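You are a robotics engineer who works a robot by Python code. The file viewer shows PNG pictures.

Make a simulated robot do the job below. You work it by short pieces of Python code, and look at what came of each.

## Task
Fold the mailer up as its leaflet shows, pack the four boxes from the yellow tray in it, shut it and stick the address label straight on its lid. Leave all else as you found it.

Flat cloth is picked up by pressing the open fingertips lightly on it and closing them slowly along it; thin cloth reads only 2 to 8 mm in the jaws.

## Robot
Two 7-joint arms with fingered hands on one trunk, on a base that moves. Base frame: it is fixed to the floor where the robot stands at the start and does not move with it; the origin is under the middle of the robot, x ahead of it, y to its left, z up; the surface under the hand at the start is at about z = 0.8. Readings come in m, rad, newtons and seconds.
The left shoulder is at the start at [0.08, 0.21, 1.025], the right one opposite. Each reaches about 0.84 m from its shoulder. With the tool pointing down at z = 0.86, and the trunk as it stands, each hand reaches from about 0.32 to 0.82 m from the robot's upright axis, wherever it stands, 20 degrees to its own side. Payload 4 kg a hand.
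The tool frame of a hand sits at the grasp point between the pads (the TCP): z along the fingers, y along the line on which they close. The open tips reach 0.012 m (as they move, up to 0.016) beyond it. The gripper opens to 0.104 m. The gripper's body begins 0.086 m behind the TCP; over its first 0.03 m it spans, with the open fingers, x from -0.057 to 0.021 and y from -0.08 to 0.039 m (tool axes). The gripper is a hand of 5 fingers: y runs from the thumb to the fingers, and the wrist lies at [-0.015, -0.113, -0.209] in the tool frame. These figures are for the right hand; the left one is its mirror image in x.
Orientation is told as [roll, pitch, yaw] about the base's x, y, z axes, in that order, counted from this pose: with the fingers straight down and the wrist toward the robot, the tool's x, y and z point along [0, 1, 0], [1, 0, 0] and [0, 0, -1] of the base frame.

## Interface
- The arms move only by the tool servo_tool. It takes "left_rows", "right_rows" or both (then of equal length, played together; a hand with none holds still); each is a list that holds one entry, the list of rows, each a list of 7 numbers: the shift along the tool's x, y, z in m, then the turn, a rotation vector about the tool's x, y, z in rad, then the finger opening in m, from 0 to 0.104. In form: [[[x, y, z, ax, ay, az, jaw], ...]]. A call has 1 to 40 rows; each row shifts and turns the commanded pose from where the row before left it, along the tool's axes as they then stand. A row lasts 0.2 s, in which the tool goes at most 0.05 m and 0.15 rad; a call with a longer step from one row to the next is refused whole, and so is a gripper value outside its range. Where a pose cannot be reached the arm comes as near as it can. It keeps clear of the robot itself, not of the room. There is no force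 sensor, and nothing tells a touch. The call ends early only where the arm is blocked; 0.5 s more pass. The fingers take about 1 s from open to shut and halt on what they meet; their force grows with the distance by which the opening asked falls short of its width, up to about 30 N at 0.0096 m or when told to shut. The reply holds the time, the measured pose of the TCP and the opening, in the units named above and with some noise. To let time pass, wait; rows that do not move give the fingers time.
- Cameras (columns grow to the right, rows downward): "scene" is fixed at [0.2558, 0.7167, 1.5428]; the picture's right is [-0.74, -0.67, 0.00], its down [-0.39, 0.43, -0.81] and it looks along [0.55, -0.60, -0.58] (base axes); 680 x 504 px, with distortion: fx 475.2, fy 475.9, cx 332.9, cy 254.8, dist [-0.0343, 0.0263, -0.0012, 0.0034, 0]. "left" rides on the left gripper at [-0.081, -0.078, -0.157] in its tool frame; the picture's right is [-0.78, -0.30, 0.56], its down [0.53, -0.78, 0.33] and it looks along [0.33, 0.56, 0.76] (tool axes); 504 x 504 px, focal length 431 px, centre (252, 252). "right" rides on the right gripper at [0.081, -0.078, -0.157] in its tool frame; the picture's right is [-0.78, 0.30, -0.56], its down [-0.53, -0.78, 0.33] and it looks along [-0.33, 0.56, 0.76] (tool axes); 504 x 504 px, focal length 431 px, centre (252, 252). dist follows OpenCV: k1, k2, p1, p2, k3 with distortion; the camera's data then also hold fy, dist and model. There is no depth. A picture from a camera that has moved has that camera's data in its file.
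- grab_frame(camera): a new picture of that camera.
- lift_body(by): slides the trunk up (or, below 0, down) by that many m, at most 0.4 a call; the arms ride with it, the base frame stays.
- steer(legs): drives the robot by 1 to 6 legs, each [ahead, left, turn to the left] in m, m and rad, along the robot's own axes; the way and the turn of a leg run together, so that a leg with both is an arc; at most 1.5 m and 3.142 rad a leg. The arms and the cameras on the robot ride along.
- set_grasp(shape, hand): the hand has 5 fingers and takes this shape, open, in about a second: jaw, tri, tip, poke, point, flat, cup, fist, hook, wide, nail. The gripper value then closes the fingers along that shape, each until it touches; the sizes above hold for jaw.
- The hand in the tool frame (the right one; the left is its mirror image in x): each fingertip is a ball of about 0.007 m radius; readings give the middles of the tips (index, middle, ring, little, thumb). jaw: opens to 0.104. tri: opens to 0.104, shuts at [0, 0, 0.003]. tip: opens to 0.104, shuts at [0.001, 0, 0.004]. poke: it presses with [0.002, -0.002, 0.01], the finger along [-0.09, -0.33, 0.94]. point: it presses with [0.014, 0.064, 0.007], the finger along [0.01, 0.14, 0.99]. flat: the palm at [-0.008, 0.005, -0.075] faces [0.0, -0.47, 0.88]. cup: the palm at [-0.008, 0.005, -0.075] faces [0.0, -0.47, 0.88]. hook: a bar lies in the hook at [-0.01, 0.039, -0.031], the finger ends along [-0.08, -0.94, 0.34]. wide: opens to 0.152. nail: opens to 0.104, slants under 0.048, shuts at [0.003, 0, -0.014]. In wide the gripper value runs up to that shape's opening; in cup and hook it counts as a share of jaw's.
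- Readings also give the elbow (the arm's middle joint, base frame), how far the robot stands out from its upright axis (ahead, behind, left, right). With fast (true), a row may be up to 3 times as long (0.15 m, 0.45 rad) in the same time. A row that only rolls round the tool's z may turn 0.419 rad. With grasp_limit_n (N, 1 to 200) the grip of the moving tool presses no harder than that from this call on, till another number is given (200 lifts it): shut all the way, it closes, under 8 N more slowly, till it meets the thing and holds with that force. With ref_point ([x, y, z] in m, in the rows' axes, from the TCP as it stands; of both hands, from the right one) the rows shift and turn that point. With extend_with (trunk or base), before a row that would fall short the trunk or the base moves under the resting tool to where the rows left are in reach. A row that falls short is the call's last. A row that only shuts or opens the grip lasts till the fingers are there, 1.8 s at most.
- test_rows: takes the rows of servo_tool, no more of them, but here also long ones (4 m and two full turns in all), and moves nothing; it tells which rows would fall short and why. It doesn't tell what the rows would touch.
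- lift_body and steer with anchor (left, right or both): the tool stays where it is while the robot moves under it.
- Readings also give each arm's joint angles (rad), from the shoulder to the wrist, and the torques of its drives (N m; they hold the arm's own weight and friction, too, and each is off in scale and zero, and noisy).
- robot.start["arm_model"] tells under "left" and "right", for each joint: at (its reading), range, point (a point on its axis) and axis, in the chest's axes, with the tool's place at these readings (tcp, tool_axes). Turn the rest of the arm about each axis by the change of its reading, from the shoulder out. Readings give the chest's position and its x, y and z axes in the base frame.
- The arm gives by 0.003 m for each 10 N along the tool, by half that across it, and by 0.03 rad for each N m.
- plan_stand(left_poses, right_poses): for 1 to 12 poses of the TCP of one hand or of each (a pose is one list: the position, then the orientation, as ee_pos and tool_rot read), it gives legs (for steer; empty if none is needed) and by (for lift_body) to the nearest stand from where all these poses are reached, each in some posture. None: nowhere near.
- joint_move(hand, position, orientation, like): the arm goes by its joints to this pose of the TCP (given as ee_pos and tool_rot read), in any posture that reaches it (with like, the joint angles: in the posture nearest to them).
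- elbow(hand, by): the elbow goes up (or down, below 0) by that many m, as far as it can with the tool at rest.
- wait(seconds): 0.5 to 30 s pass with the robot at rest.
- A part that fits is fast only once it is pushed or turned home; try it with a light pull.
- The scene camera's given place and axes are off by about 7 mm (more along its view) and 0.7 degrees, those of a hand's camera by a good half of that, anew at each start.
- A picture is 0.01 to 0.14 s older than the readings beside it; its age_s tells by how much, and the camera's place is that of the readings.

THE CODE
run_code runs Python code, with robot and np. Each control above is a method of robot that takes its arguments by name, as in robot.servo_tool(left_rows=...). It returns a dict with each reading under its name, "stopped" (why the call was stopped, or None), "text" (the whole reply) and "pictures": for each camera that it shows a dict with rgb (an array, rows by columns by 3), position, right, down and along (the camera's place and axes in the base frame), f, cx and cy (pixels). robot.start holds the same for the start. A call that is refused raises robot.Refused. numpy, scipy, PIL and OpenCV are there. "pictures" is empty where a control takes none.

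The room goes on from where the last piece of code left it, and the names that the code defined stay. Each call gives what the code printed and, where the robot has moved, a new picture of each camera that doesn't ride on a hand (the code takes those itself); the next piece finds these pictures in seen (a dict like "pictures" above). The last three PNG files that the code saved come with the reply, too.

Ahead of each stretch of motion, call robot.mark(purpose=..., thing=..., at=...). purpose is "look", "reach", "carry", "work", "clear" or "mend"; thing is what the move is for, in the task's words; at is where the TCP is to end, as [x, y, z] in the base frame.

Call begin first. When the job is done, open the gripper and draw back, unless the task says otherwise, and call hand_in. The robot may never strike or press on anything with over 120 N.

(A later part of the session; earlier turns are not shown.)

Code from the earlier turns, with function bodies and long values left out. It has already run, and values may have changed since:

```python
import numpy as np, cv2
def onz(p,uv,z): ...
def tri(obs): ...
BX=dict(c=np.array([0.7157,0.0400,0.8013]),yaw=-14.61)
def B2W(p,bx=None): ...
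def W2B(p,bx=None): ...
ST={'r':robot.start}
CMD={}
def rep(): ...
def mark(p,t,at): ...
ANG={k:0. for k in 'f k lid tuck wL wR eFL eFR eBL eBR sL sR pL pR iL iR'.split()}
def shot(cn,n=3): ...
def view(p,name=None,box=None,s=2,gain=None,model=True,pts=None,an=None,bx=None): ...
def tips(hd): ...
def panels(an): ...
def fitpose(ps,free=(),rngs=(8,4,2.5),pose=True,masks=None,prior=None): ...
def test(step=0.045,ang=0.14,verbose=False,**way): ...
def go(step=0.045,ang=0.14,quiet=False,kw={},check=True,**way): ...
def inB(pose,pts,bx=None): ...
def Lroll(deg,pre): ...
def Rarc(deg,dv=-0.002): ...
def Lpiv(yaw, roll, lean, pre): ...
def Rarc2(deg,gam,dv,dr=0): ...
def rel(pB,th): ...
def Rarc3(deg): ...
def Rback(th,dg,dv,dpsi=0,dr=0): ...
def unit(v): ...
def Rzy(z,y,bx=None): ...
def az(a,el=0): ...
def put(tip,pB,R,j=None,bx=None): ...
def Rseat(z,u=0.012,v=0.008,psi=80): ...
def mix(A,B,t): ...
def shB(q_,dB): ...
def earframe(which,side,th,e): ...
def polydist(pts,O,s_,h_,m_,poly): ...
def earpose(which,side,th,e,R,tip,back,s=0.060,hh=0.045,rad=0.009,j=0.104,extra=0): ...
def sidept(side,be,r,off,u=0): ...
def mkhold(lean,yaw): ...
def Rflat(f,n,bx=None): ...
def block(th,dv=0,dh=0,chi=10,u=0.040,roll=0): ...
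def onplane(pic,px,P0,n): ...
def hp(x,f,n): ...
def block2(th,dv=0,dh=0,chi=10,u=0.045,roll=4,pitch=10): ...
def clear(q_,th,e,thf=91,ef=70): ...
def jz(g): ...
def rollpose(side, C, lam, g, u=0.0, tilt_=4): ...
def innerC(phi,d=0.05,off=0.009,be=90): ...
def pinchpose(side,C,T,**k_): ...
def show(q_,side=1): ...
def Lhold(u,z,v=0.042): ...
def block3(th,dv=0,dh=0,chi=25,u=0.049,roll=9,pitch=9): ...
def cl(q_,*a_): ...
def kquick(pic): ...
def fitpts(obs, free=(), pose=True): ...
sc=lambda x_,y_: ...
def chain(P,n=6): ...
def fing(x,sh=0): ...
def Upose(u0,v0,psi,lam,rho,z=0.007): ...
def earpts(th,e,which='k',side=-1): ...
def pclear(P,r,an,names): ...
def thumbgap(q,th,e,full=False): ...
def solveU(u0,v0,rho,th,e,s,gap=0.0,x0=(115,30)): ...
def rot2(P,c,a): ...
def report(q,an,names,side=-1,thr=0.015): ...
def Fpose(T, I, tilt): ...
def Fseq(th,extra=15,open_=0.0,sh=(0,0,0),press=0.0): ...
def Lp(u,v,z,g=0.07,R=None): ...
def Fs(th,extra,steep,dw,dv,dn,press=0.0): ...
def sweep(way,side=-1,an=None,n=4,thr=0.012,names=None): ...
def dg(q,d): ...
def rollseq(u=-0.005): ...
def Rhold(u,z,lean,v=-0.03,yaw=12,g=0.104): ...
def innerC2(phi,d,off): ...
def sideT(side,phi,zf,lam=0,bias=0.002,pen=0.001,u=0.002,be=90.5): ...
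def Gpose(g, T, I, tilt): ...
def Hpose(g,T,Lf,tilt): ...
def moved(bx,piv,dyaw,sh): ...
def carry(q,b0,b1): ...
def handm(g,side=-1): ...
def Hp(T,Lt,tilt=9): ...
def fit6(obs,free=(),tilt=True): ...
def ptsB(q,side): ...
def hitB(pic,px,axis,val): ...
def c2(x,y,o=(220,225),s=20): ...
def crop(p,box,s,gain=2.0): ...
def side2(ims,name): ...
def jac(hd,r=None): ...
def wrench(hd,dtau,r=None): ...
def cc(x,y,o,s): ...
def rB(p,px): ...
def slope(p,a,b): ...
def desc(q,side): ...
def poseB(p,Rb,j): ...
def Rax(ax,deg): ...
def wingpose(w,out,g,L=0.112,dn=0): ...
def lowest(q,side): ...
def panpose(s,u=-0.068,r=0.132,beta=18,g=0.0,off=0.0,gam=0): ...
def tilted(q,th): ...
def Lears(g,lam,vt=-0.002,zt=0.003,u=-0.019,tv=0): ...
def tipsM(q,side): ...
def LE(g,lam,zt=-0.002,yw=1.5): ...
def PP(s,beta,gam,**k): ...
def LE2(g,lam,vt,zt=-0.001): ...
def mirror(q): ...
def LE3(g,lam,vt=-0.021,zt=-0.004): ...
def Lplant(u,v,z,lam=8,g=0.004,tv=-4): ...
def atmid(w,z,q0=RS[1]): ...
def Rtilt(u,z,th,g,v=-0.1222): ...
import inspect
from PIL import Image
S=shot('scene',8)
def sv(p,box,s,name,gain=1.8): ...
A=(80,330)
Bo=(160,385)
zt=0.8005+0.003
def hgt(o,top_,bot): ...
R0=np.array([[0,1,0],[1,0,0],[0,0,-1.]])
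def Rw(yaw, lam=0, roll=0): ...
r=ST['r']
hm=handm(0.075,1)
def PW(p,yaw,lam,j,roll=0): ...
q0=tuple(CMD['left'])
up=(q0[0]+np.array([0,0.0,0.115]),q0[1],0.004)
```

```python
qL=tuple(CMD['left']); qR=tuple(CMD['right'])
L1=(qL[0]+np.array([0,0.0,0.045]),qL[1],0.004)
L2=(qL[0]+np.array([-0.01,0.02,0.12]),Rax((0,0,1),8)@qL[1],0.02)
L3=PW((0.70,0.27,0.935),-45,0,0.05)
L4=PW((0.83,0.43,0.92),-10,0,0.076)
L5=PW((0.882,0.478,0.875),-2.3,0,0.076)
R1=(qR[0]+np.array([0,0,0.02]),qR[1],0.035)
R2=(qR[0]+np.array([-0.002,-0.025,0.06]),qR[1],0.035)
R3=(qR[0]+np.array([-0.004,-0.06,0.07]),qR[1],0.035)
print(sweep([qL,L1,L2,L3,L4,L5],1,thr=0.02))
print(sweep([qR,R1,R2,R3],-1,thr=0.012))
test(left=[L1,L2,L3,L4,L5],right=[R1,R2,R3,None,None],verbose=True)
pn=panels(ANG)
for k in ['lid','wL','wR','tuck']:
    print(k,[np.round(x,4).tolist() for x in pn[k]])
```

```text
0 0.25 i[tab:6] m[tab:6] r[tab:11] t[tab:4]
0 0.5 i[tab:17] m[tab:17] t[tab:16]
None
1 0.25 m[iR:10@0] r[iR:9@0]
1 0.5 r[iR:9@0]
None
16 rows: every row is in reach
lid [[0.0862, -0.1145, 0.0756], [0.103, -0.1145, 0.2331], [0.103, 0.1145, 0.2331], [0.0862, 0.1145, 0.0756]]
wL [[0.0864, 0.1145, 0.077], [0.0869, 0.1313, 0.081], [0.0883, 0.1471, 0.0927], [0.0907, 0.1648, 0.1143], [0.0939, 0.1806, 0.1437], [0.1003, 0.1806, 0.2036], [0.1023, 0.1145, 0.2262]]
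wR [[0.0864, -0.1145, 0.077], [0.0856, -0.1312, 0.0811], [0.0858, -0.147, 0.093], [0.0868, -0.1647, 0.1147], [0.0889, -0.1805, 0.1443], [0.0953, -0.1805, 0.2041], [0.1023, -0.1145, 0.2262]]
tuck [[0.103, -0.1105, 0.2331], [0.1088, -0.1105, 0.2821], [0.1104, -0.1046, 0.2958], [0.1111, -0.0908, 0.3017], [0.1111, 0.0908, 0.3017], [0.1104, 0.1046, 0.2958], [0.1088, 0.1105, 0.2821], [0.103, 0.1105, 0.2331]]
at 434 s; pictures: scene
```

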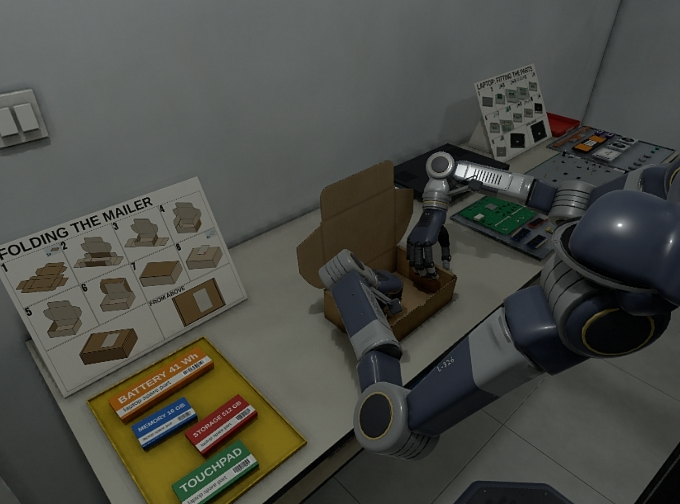

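```python
mark('reach','battery box in the yellow tray',[0.89,0.4815,0.821])
go(left=[L1,L2,L3,L4,L5],right=[R1,R2,R3,None,None])
rep()
Ll=shot('left',5); S=shot('scene',3); Rr=shot('right',3)
sv(Ll,(0,0,504,504),2.5,'l.png',1.2)
view(S,'s.png',box=(0,150,540,504),s=2.5,gain=1.6)
```

```text
left B [0.1533 0.4804 0.0747] err mm [0.8 1.2 1.9] rot [-0.1  0.2  0.1] gap 0.0781 q [ 0.91  1.14 -0.91  0.69  1.03 -0.99 -0.38]
right B [-0.0435 -0.181   0.1363] err mm [-2.7  1.3  1.3] rot [ 0.   0.4 -0.1] gap 0.0346 q [ 0.55  1.11 -1.03  1.03  1.66 -1.87 -0.98]
t 438.1 stopped None base [0.1989, 0.0217, -0.102] chest [0.205, 0.028, 1.202]
left B [0.1533 0.4804 0.0747] err mm [0.8 1.2 1.9] rot [-0.1  0.2  0.1] gap 0.0781 q [ 0.91  1.14 -0.91  0.69  1.03 -0.99 -0.38]
right B [-0.0435 -0.181   0.1363] err mm [-2.7  1.3  1.3] rot [ 0.   0.4 -0.1] gap 0.0346 q [ 0.55  1.11 -1.03  1.03  1.66 -1.87 -0.98]
t 438.1 stopped None base [0.1989, 0.0217, -0.102] chest [0.205, 0.028, 1.202]
at 438 s; pictures: scene, l.png, s.png
```

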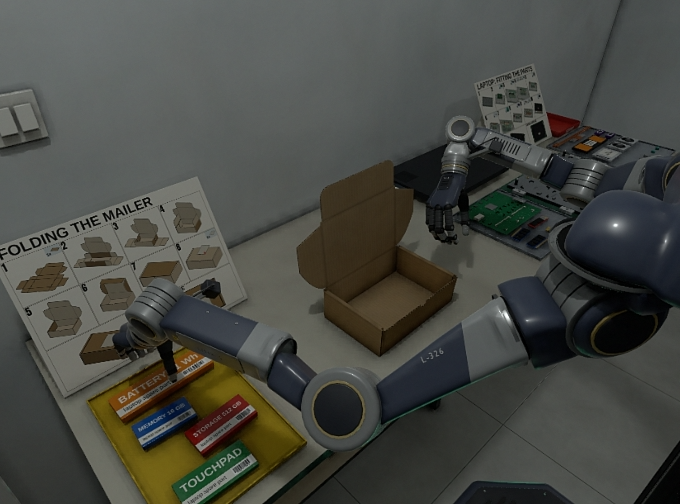

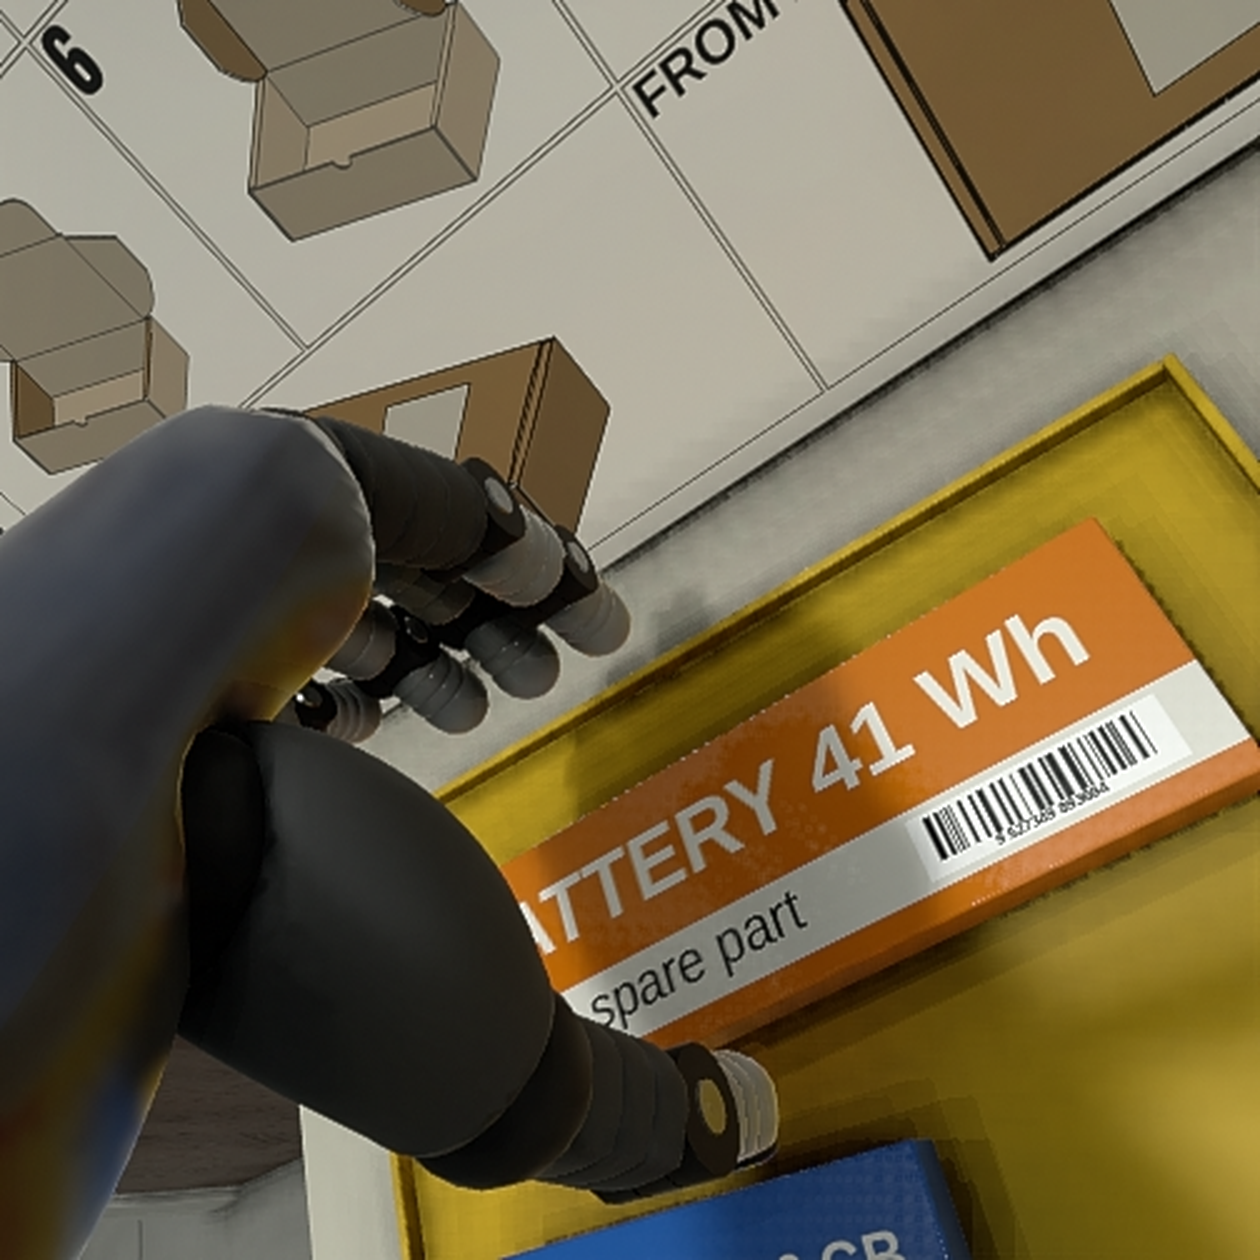

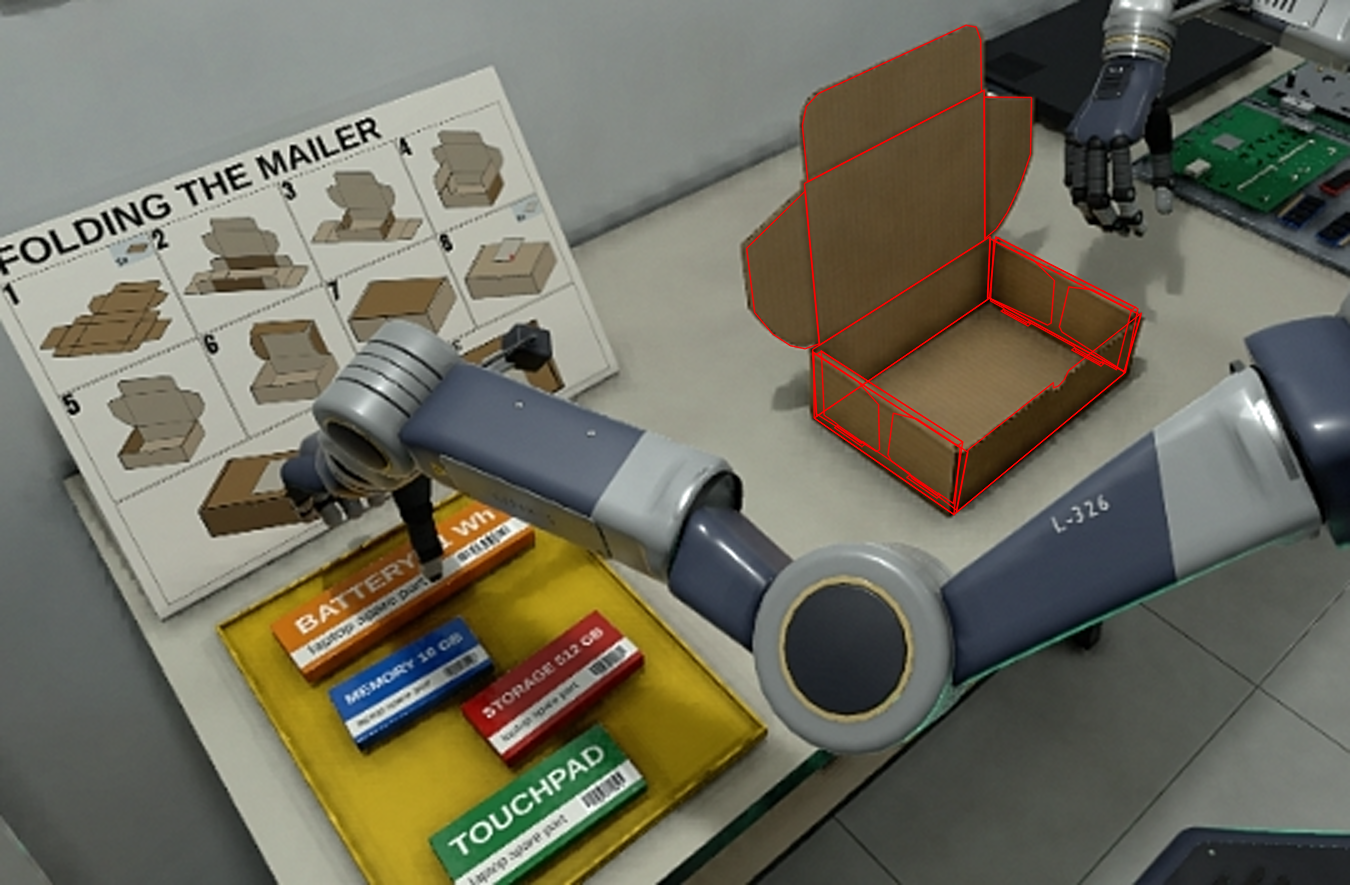

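```python
O=(0,0)
def T2(a,b): 
    return tri([(Ll,cc(*a,O,2.5)),(S,b)])
print(T2((1093,517),cc(1060,145,A,9)))
print(T2((915,1141),cc(935,597,A,9)))
print(T2((1168,355),cc(1112,57,A,9)))
print('white band corner',T2((1196,660),cc(768,153,(80,330),6)))
for z in (0.8215,0.8245):
    P=[onz(Ll,cc(x,y,O,2.5),z) for x,y in [(1093,517),(505,865),(1258,738),(660,1052),(1255,785)]]
    print(z,np.round(P,4).tolist())
print([onz(Ll,cc(x,y,O,2.5),0.8035).round(4).tolist() for x,y in [(1255,803),(800,1015),(1163,392),(640,705)]])
print([onz(Ll,cc(x,y,O,2.5),0.8125).round(4).tolist() for x,y in [(1168,355),(445,790)]])
print([onz(Ll,cc(x,y,O,2.5),0.8195).round(4).tolist() for x,y in [(915,1141),(505,1257)]])
print(tips('left'),ST['r']['left_ee_pos'])
sv(Ll,(300,180,504,400),6,'l.png',1.2)
```

```text
(array([0.9121, 0.3845, 0.824 ]), [0.0010549759146215223, 0.0010549759146215986])
(array([0.8276, 0.4752, 0.8222]), [0.0016765259694512071, 0.0016765259694509504])
(array([0.9464, 0.3494, 0.8026]), [0.0009543165025361559, 0.0009543165025362533])
white band corner (array([0.8759, 0.3862, 0.8242]), [0.0006206014688382147, 0.0006206014688383585])
0.8215 [[0.9125, 0.3836, 0.8215], [0.9219, 0.5421, 0.8215], [0.859, 0.3856, 0.8215], [0.8629, 0.5179, 0.8215], [0.8524, 0.3907, 0.8215]]
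0.8245 [[0.9109, 0.3839, 0.8245], [0.9202, 0.54, 0.8245], [0.8582, 0.3858, 0.8245], [0.862, 0.5162, 0.8245], [0.8517, 0.3909, 0.8245]]
[[0.8539, 0.3917, 0.8035], [0.8601, 0.4921, 0.8035], [0.938, 0.3548, 0.8035], [0.9495, 0.4988, 0.8035]]
[[0.9395, 0.351, 0.8125], [0.9579, 0.5602, 0.8125]]
[[0.8267, 0.4748, 0.8195], [0.8416, 0.5725, 0.8195]]
[[0.9266 0.4721 0.8721]
 [0.9276 0.4887 0.8719]
 [0.9295 0.5056 0.8767]
 [0.9319 0.5206 0.8906]
 [0.837  0.4813 0.8742]] [0.8829, 0.4792, 0.8769]
at 438 s; pictures: l.png
```

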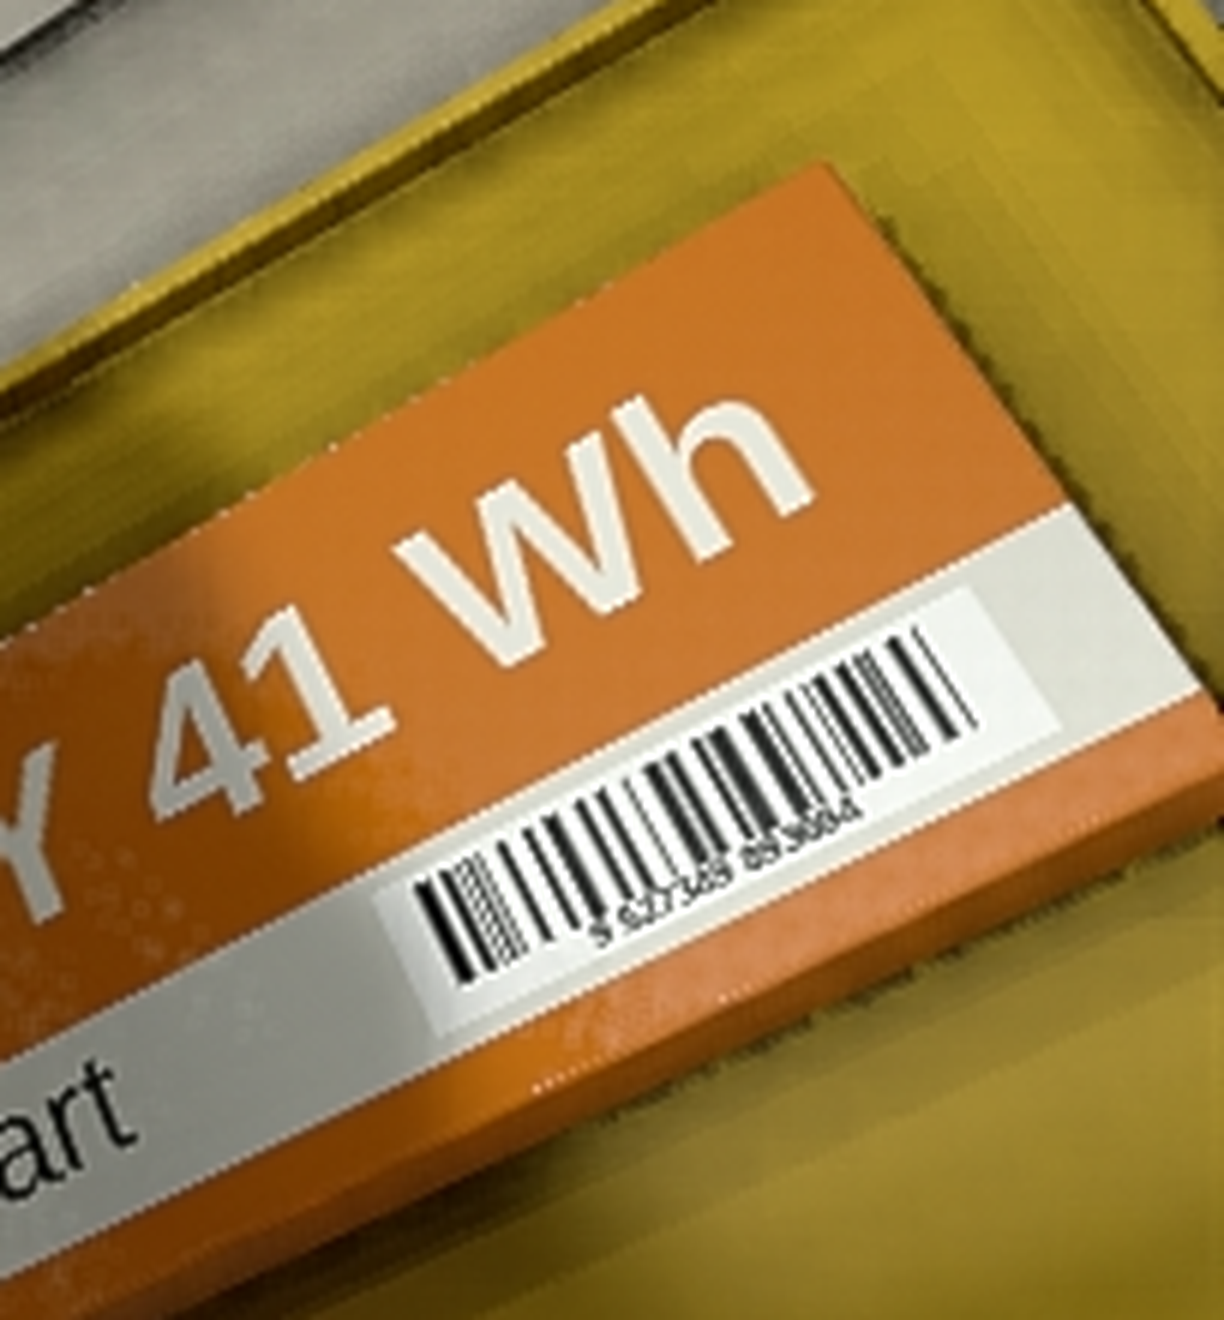

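```python
G=PW((0.887,0.479,0.8185),-3.4,0,0.074)
go(left=[PW((0.887,0.479,0.845),-3.4,0,0.074),G],step=[0.035,0.016])
print(tips('left'))
go(left=[(G[0],G[1],0.04)],kw=dict(grasp_limit_n=20))
print(tips('left'))
Ll=shot('left',3); sv(Ll,(0,0,504,504),2,'l.png',1.2)
```

```text
left B [0.1595 0.4814 0.0182] err mm [2.1 1.  1.9] rot [-0.2  0.2  0.2] gap 0.0765 q [ 0.83  1.11 -0.91  0.49  1.11 -0.86 -0.54]
right B [-0.0435 -0.181   0.1362] err mm [-2.7  1.3  1.2] rot [ 0.   0.4 -0.1] gap 0.0346 q [ 0.55  1.11 -1.03  1.03  1.67 -1.88 -0.98]
t 439.8 stopped None base [0.1989, 0.0217, -0.102] chest [0.2052, 0.0271, 1.2022]
[[0.9328 0.472  0.8156]
 [0.9335 0.4887 0.8173]
 [0.9348 0.5044 0.8198]
 [0.9367 0.5208 0.8339]
 [0.8439 0.482  0.8175]]
left B [0.1595 0.4815 0.0179] err mm [2.1 1.1 1.6] rot [-0.2  0.2  0.2] gap 0.0504 q [ 0.83  1.11 -0.91  0.49  1.11 -0.86 -0.54]
right B [-0.0434 -0.1809  0.1362] err mm [-2.6  1.4  1.2] rot [ 0.   0.4 -0.1] gap 0.0346 q [ 0.55  1.11 -1.03  1.03  1.67 -1.88 -0.98]
t 441.1 stopped None base [0.1989, 0.0217, -0.102] chest [0.2053, 0.0271, 1.2022]
[[0.9213 0.4724 0.8168]
 [0.9218 0.4899 0.8165]
 [0.9226 0.5058 0.8208]
 [0.9191 0.5201 0.8314]
 [0.8539 0.4809 0.8171]]
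at 441 s; pictures: scene, l.png
```

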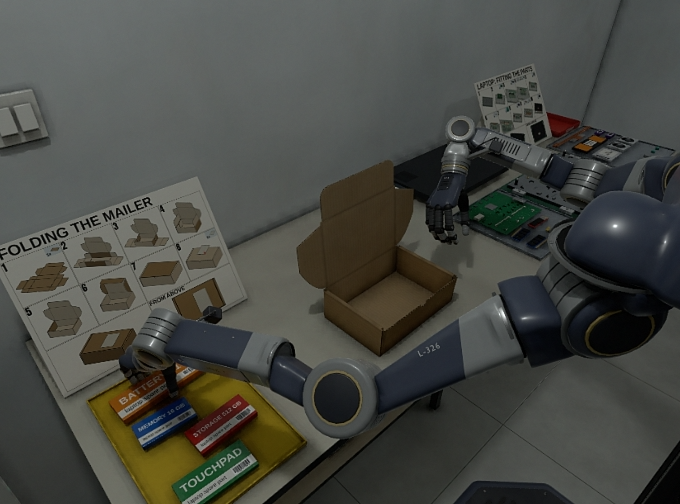

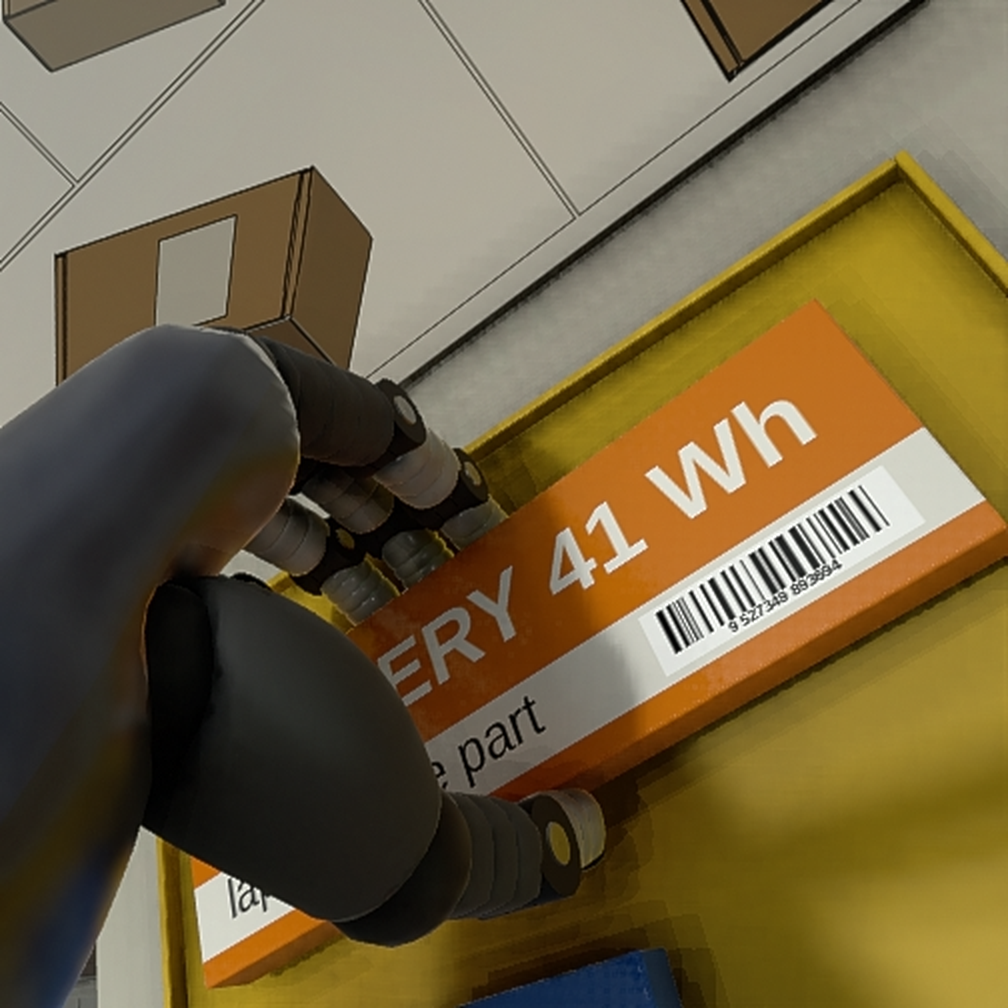

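```python
e1=onz(Ll,cc(815,298,O,2),0.824); e2=onz(Ll,cc(205,960,O,2),0.824); print(e1,e2,(e1+e2)/2, ST['r']['left_ee_pos'])
fitpose([S],rngs=(8,4)); print(BX)
def PB(p,yaw,j,lam=0,roll=0): return poseB(p,Rw(yaw,lam,roll),j)
J=0.04
way=[PW((0.884,0.478,0.85),-3.4,0,J),PW((0.84,0.43,0.905),-3.4,0,J),PW((0.745,0.31,0.925),-3.3,0,J),PW((0.705,0.16,0.925),-3.2,0,J),PB((0.014,0.0,0.118),0,J)]
print(sweep([tuple(CMD['left'])]+way,1,thr=0.015))
test(left=way+[PB((0.022,0,0.0165),0,J)],verbose=True)
mark('carry','battery box into the mailer',B2W((0.022,0,0.0165)))
go(left=way,step=[0.02,0.04,0.045,0.045,0.04])
Ll=shot('left',3); S=shot('scene',3); Rr=shot('right',3)
view(Ll,'l.png',s=2,gain=1.3); view(S,'s.png',box=(280,150,540,380),s=4,gain=1.6); view(Rr,'r.png',s=2,gain=1.3)
```

```text
[0.9162 0.3844 0.824 ] [0.8688 0.5769 0.824 ] [0.8925 0.4807 0.824 ] [0.8892, 0.48, 0.8201]
fit [445] {'c': array([0.7044, 0.0116, 0.8022]), 'yaw': np.float64(-4.559467411142533)} {} rms 0.72
{'c': array([0.7044, 0.0116, 0.8022]), 'yaw': np.float64(-4.559467411142533)}
0 0.25 i[tab:12] m[tab:11] r[tab:15] t[tab:13]
None
18 rows: every row is in reach
left B [ 0.0192 -0.0005  0.1168] err mm [ 5.2 -0.5 -1.2] rot [0.  0.2 0.1] gap 0.0479 q [ 0.33  0.91 -1.2   1.69  0.33 -1.61  1.  ]
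right B [-0.0386 -0.1885  0.1361] err mm [-2.8 -1.3  1.1] rot [ 0.1  0.4 -0.1] gap 0.0346 q [ 0.55  1.11 -1.03  1.03  1.66 -1.87 -0.99]
t 445.8 stopped None base [0.1989, 0.0217, -0.102] chest [0.2047, 0.0258, 1.2041]
at 446 s; pictures: scene, l.png, s.png, r.png
```

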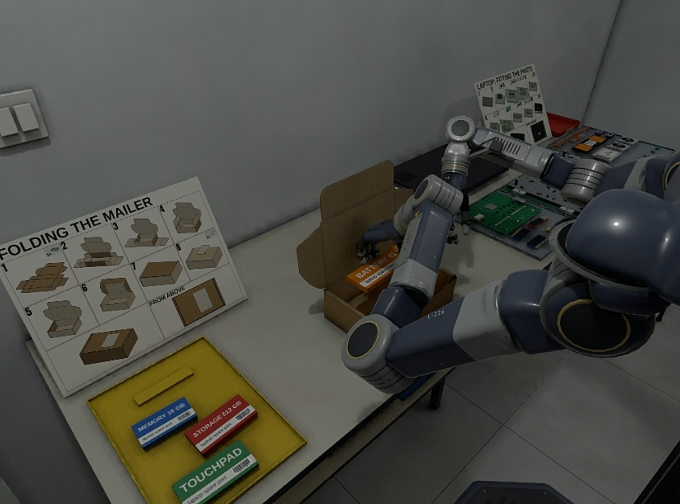

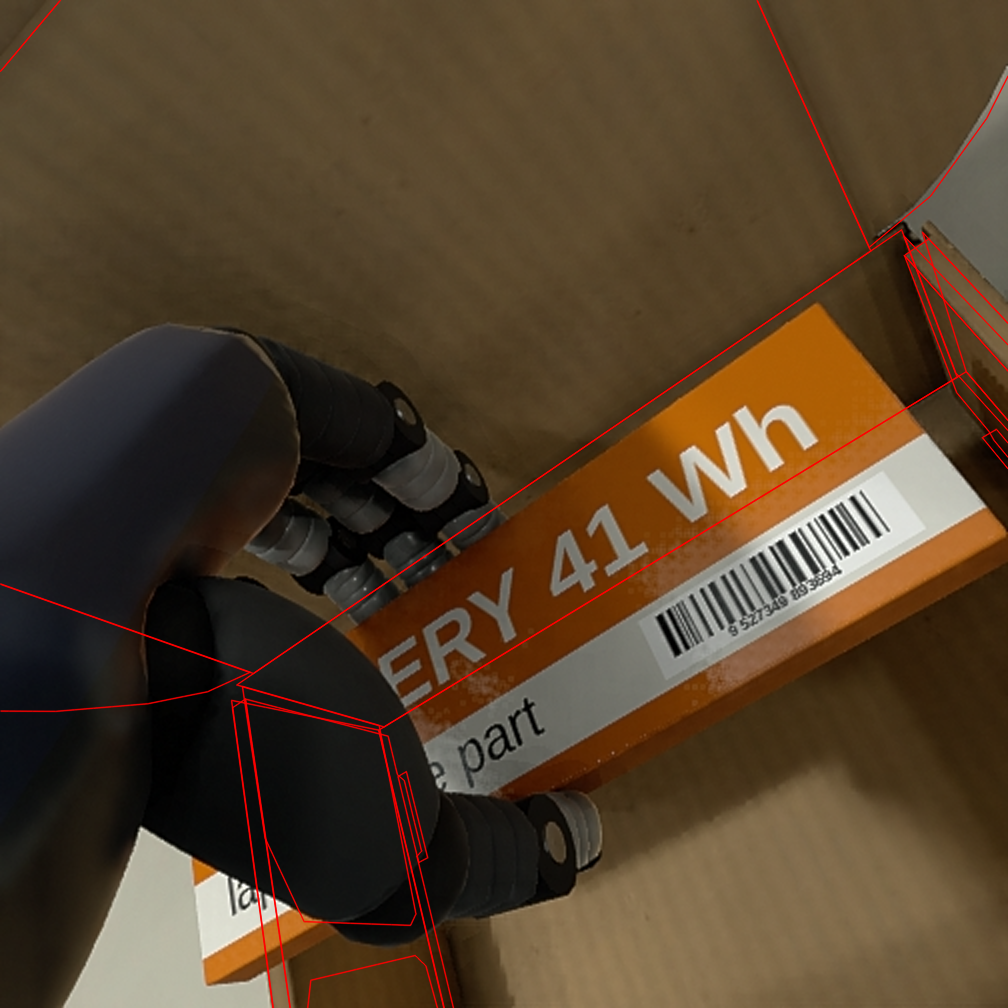

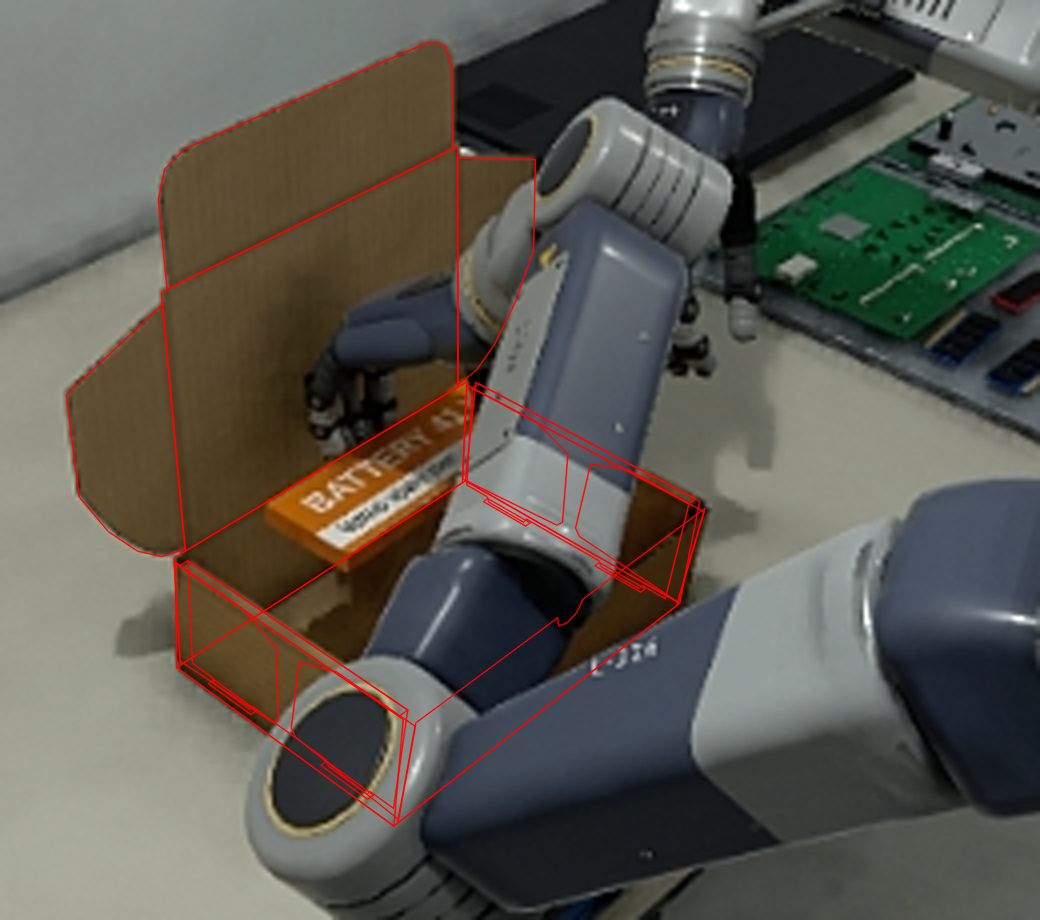

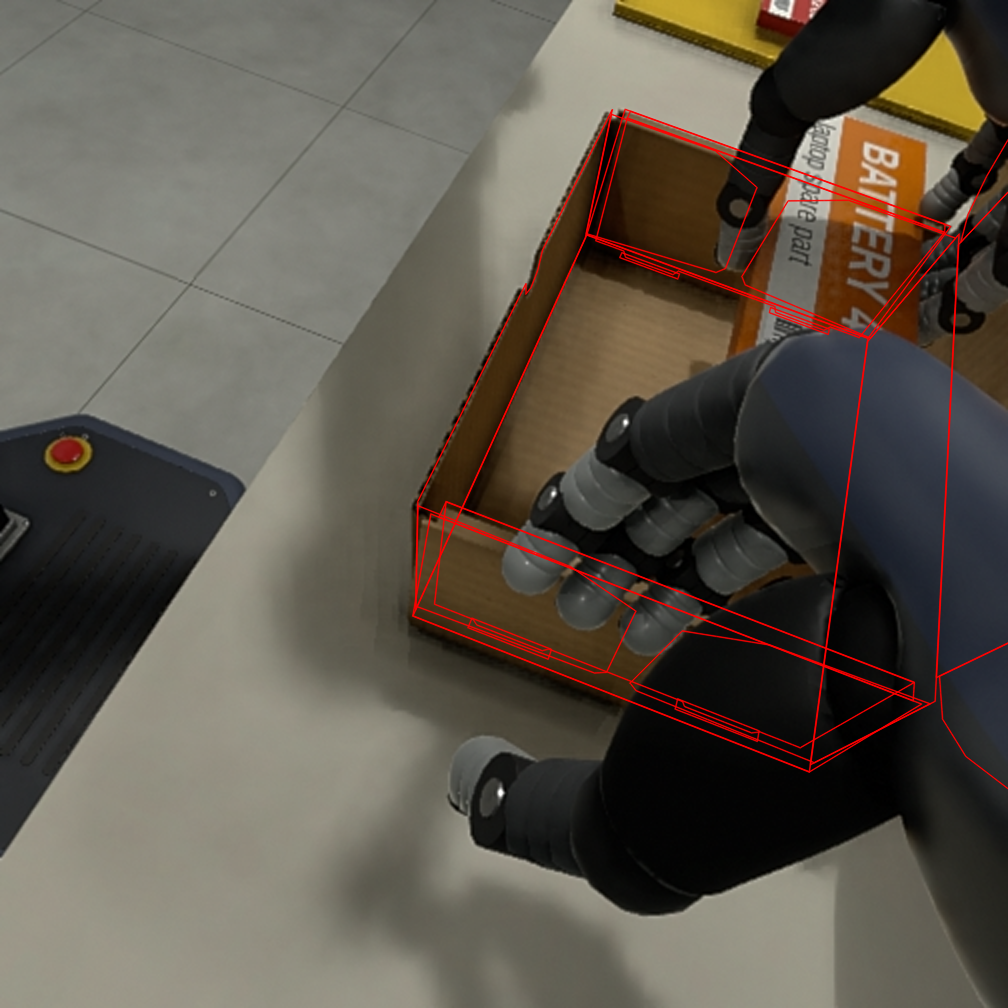

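```python
sv(Ll,(340,220,504,380),7,'l.png',1.6)
sv(Rr,(340,30,504,200),6,'r.png',1.6)
S=shot('scene',8)
sv(S,(110,350,290,504),7,'s.png',1.8)
```

```text
at 446 s; pictures: l.png, r.png, s.png
```

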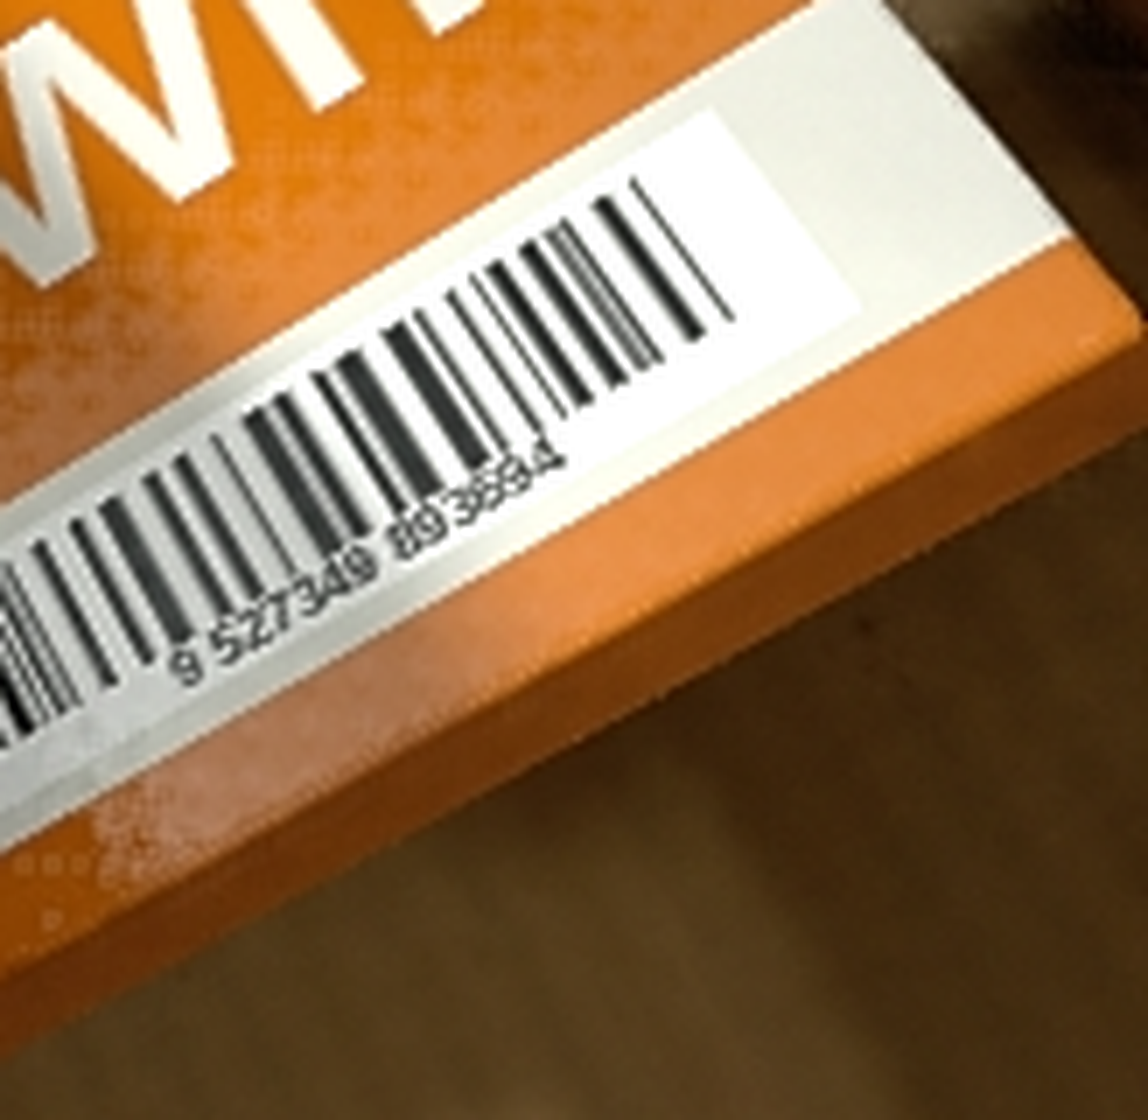

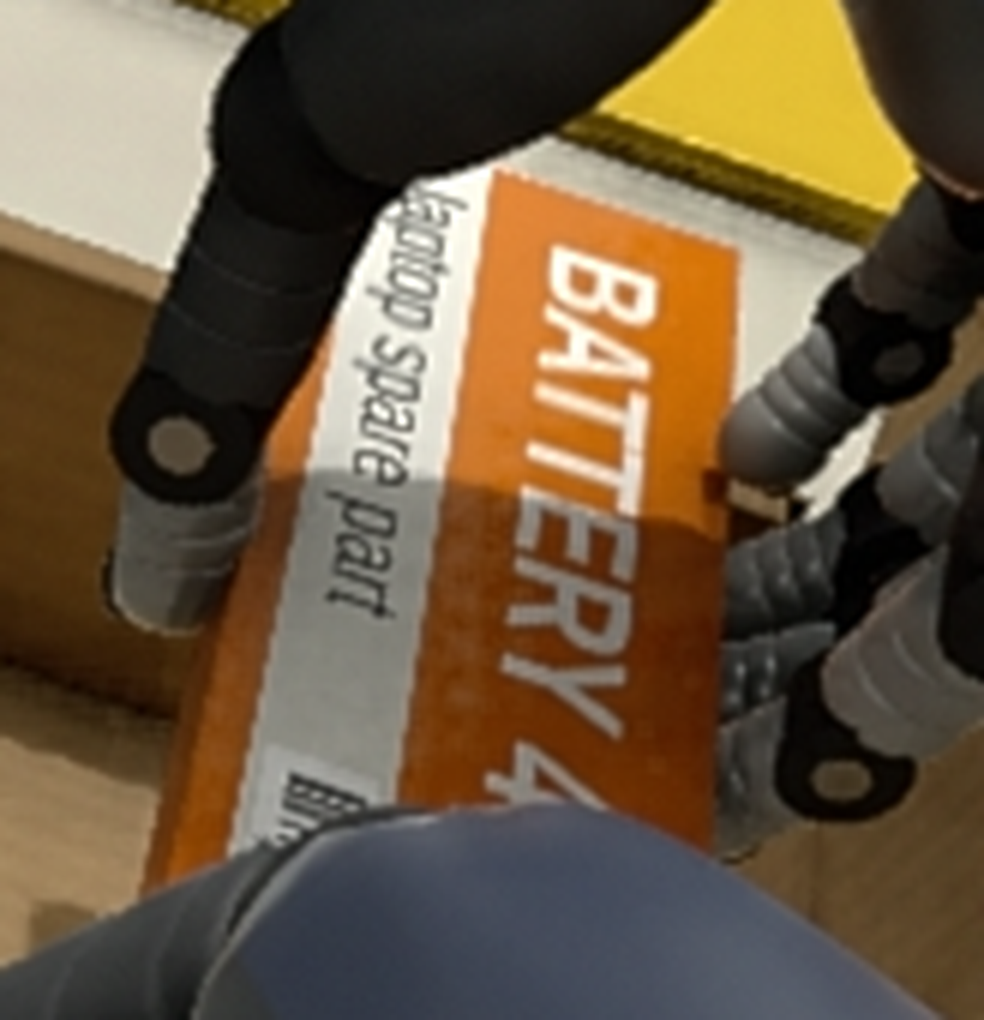

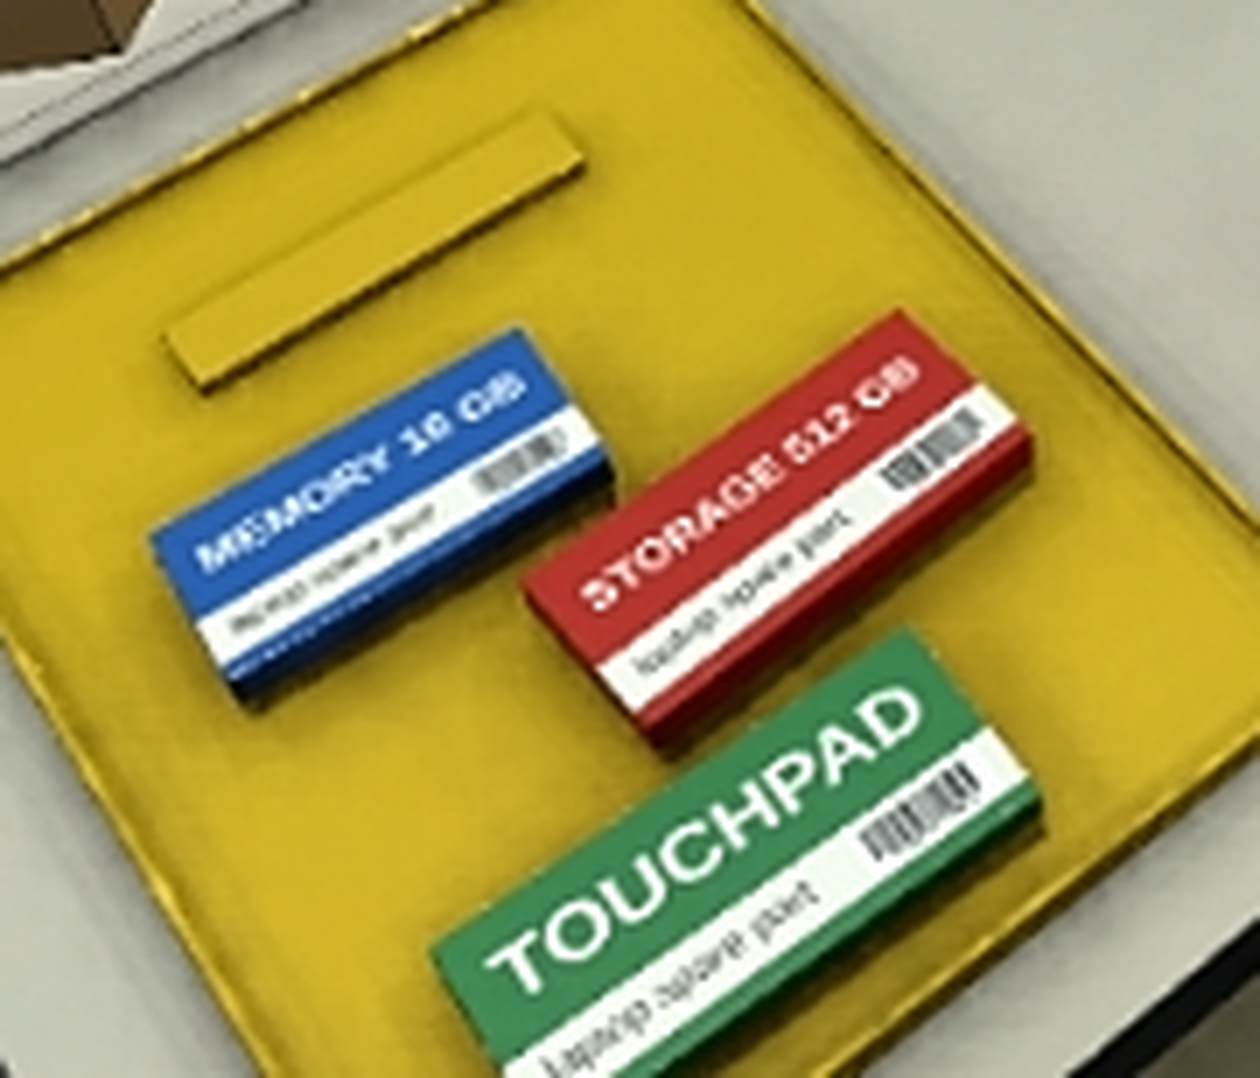

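```python
print('tri band corner', W2B(tri([(Rr,cc(497,168,(340,30),6)),(S,cc(303,513,(280,150),4))])[0]))
tB=W2B(np.array(ST['r']['left_ee_pos'])); print('TCP',tB); print([W2B(t).round(4).tolist() for t in tips('left')])
for zt_ in (tB[2]+0.002,tB[2]+0.004):
    a=hitB(Ll,cc(1140,325,(340,220),7),2,zt_); b=hitB(Ll,cc(0,975,(340,220),7),2,zt_)
    a2=hitB(Ll,cc(1145,425,(340,220),7),0,a[0]); b2=hitB(Ll,cc(0,1055,(340,220),7),0,b[0])
    print(np.round([a,b,a2,b2],4).tolist(), hitB(Ll,cc(818,303,O,2),2,zt_).round(4),hitB(Rr,cc(740,248,(340,30),6),2,zt_).round(4),hitB(Rr,cc(718,840,(340,30),6),2,zt_).round(4))
# rib in the tray
o=(110,350)
def hg2(p,t,b,zb):
    bb=onz(p,b,zb)
    hs=np.arange(0.001,0.04,0.0002); d=[np.linalg.norm(onz(p,t,zb+h)[:2]-bb[:2]) for h in hs]; return round(hs[int(np.argmin(d))],4),round(min(d),4)
print('rib',hg2(S,cc(583,155,o,7),cc(585,172,o,7),0.8035),hg2(S,cc(200,382,o,7),cc(207,397,o,7),0.8035))
print('mem',hg2(S,cc(608,450,o,7),cc(614,484,o,7),0.808),hg2(S,cc(238,682,o,7),cc(250,704,o,7),0.808))
print('sto',hg2(S,cc(1032,432,o,7),cc(1033,462,o,7),0.808),hg2(S,cc(648,728,o,7),cc(656,750,o,7),0.808))
print('tp',hg2(S,cc(1040,790,o,7),cc(1042,818,o,7),0.808))
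```

```text
tri band corner [0.0131 0.0946 0.1275]
TCP [ 0.0192 -0.0005  0.1168]
[[0.0517, -0.0062, 0.1135], [0.0517, 0.0103, 0.1134], [0.0518, 0.0262, 0.1163], [0.0454, 0.0419, 0.1294], [-0.0158, -0.001, 0.1141]]
[[-0.0075, -0.0948, 0.1188], [-0.0093, -0.0313, 0.1188], [-0.0075, -0.0935, 0.1047], [-0.0093, -0.0253, 0.1059]] [ 0.0514 -0.0935  0.1188] [0.0454 0.1059 0.1188] [ 0.0494 -0.0173  0.1188]
[[-0.0081, -0.0946, 0.1208], [-0.0099, -0.032, 0.1208], [-0.0081, -0.0933, 0.1069], [-0.0099, -0.026, 0.1081]] [ 0.05   -0.0933  0.1208] [0.0444 0.102  0.1208] [ 0.0484 -0.02    0.1208]
rib (np.float64(0.0068), np.float64(0.0006)) (np.float64(0.0066), np.float64(0.0003))
mem (np.float64(0.0136), np.float64(0.0008)) (np.float64(0.0098), np.float64(0.0006))
sto (np.float64(0.0122), np.float64(0.0009)) (np.float64(0.0096), np.float64(0.0004))
tp (np.float64(0.0116), np.float64(0.0006))
at 446 s; pictures: none, as the robot has not moved
```

```python
go(left=[PB((0.007,0.0,0.05),0,J),PB((0.007,0,0.0135),0,J)],step=[0.035,0.013])
print([W2B(t).round(4).tolist() for t in tips('left')])
Ll=shot('left',3); Rr=shot('right',3)
view(Ll,'l.png',s=2,gain=1.6); view(Rr,'r.png',s=2,gain=1.3)
```

```text
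left B [ 0.0107 -0.0009  0.0128] err mm [ 3.7 -0.9 -0.7] rot [0.  0.2 0.2] gap 0.0479 q [ 0.41  0.7  -1.36  1.57  0.13 -1.36  1.04]
right B [-0.0386 -0.1886  0.136 ] err mm [-2.8 -1.4  1. ] rot [ 0.1  0.4 -0.1] gap 0.0346 q [ 0.55  1.11 -1.03  1.03  1.66 -1.87 -0.99]
t 447.2 stopped None base [0.1989, 0.0217, -0.102] chest [0.2046, 0.0256, 1.2043]
[[0.0432, -0.0066, 0.0095], [0.0432, 0.0099, 0.0094], [0.0432, 0.0258, 0.0123], [0.0368, 0.0415, 0.0254], [-0.0243, -0.0016, 0.0101]]
at 447 s; pictures: scene, l.png, r.png
```

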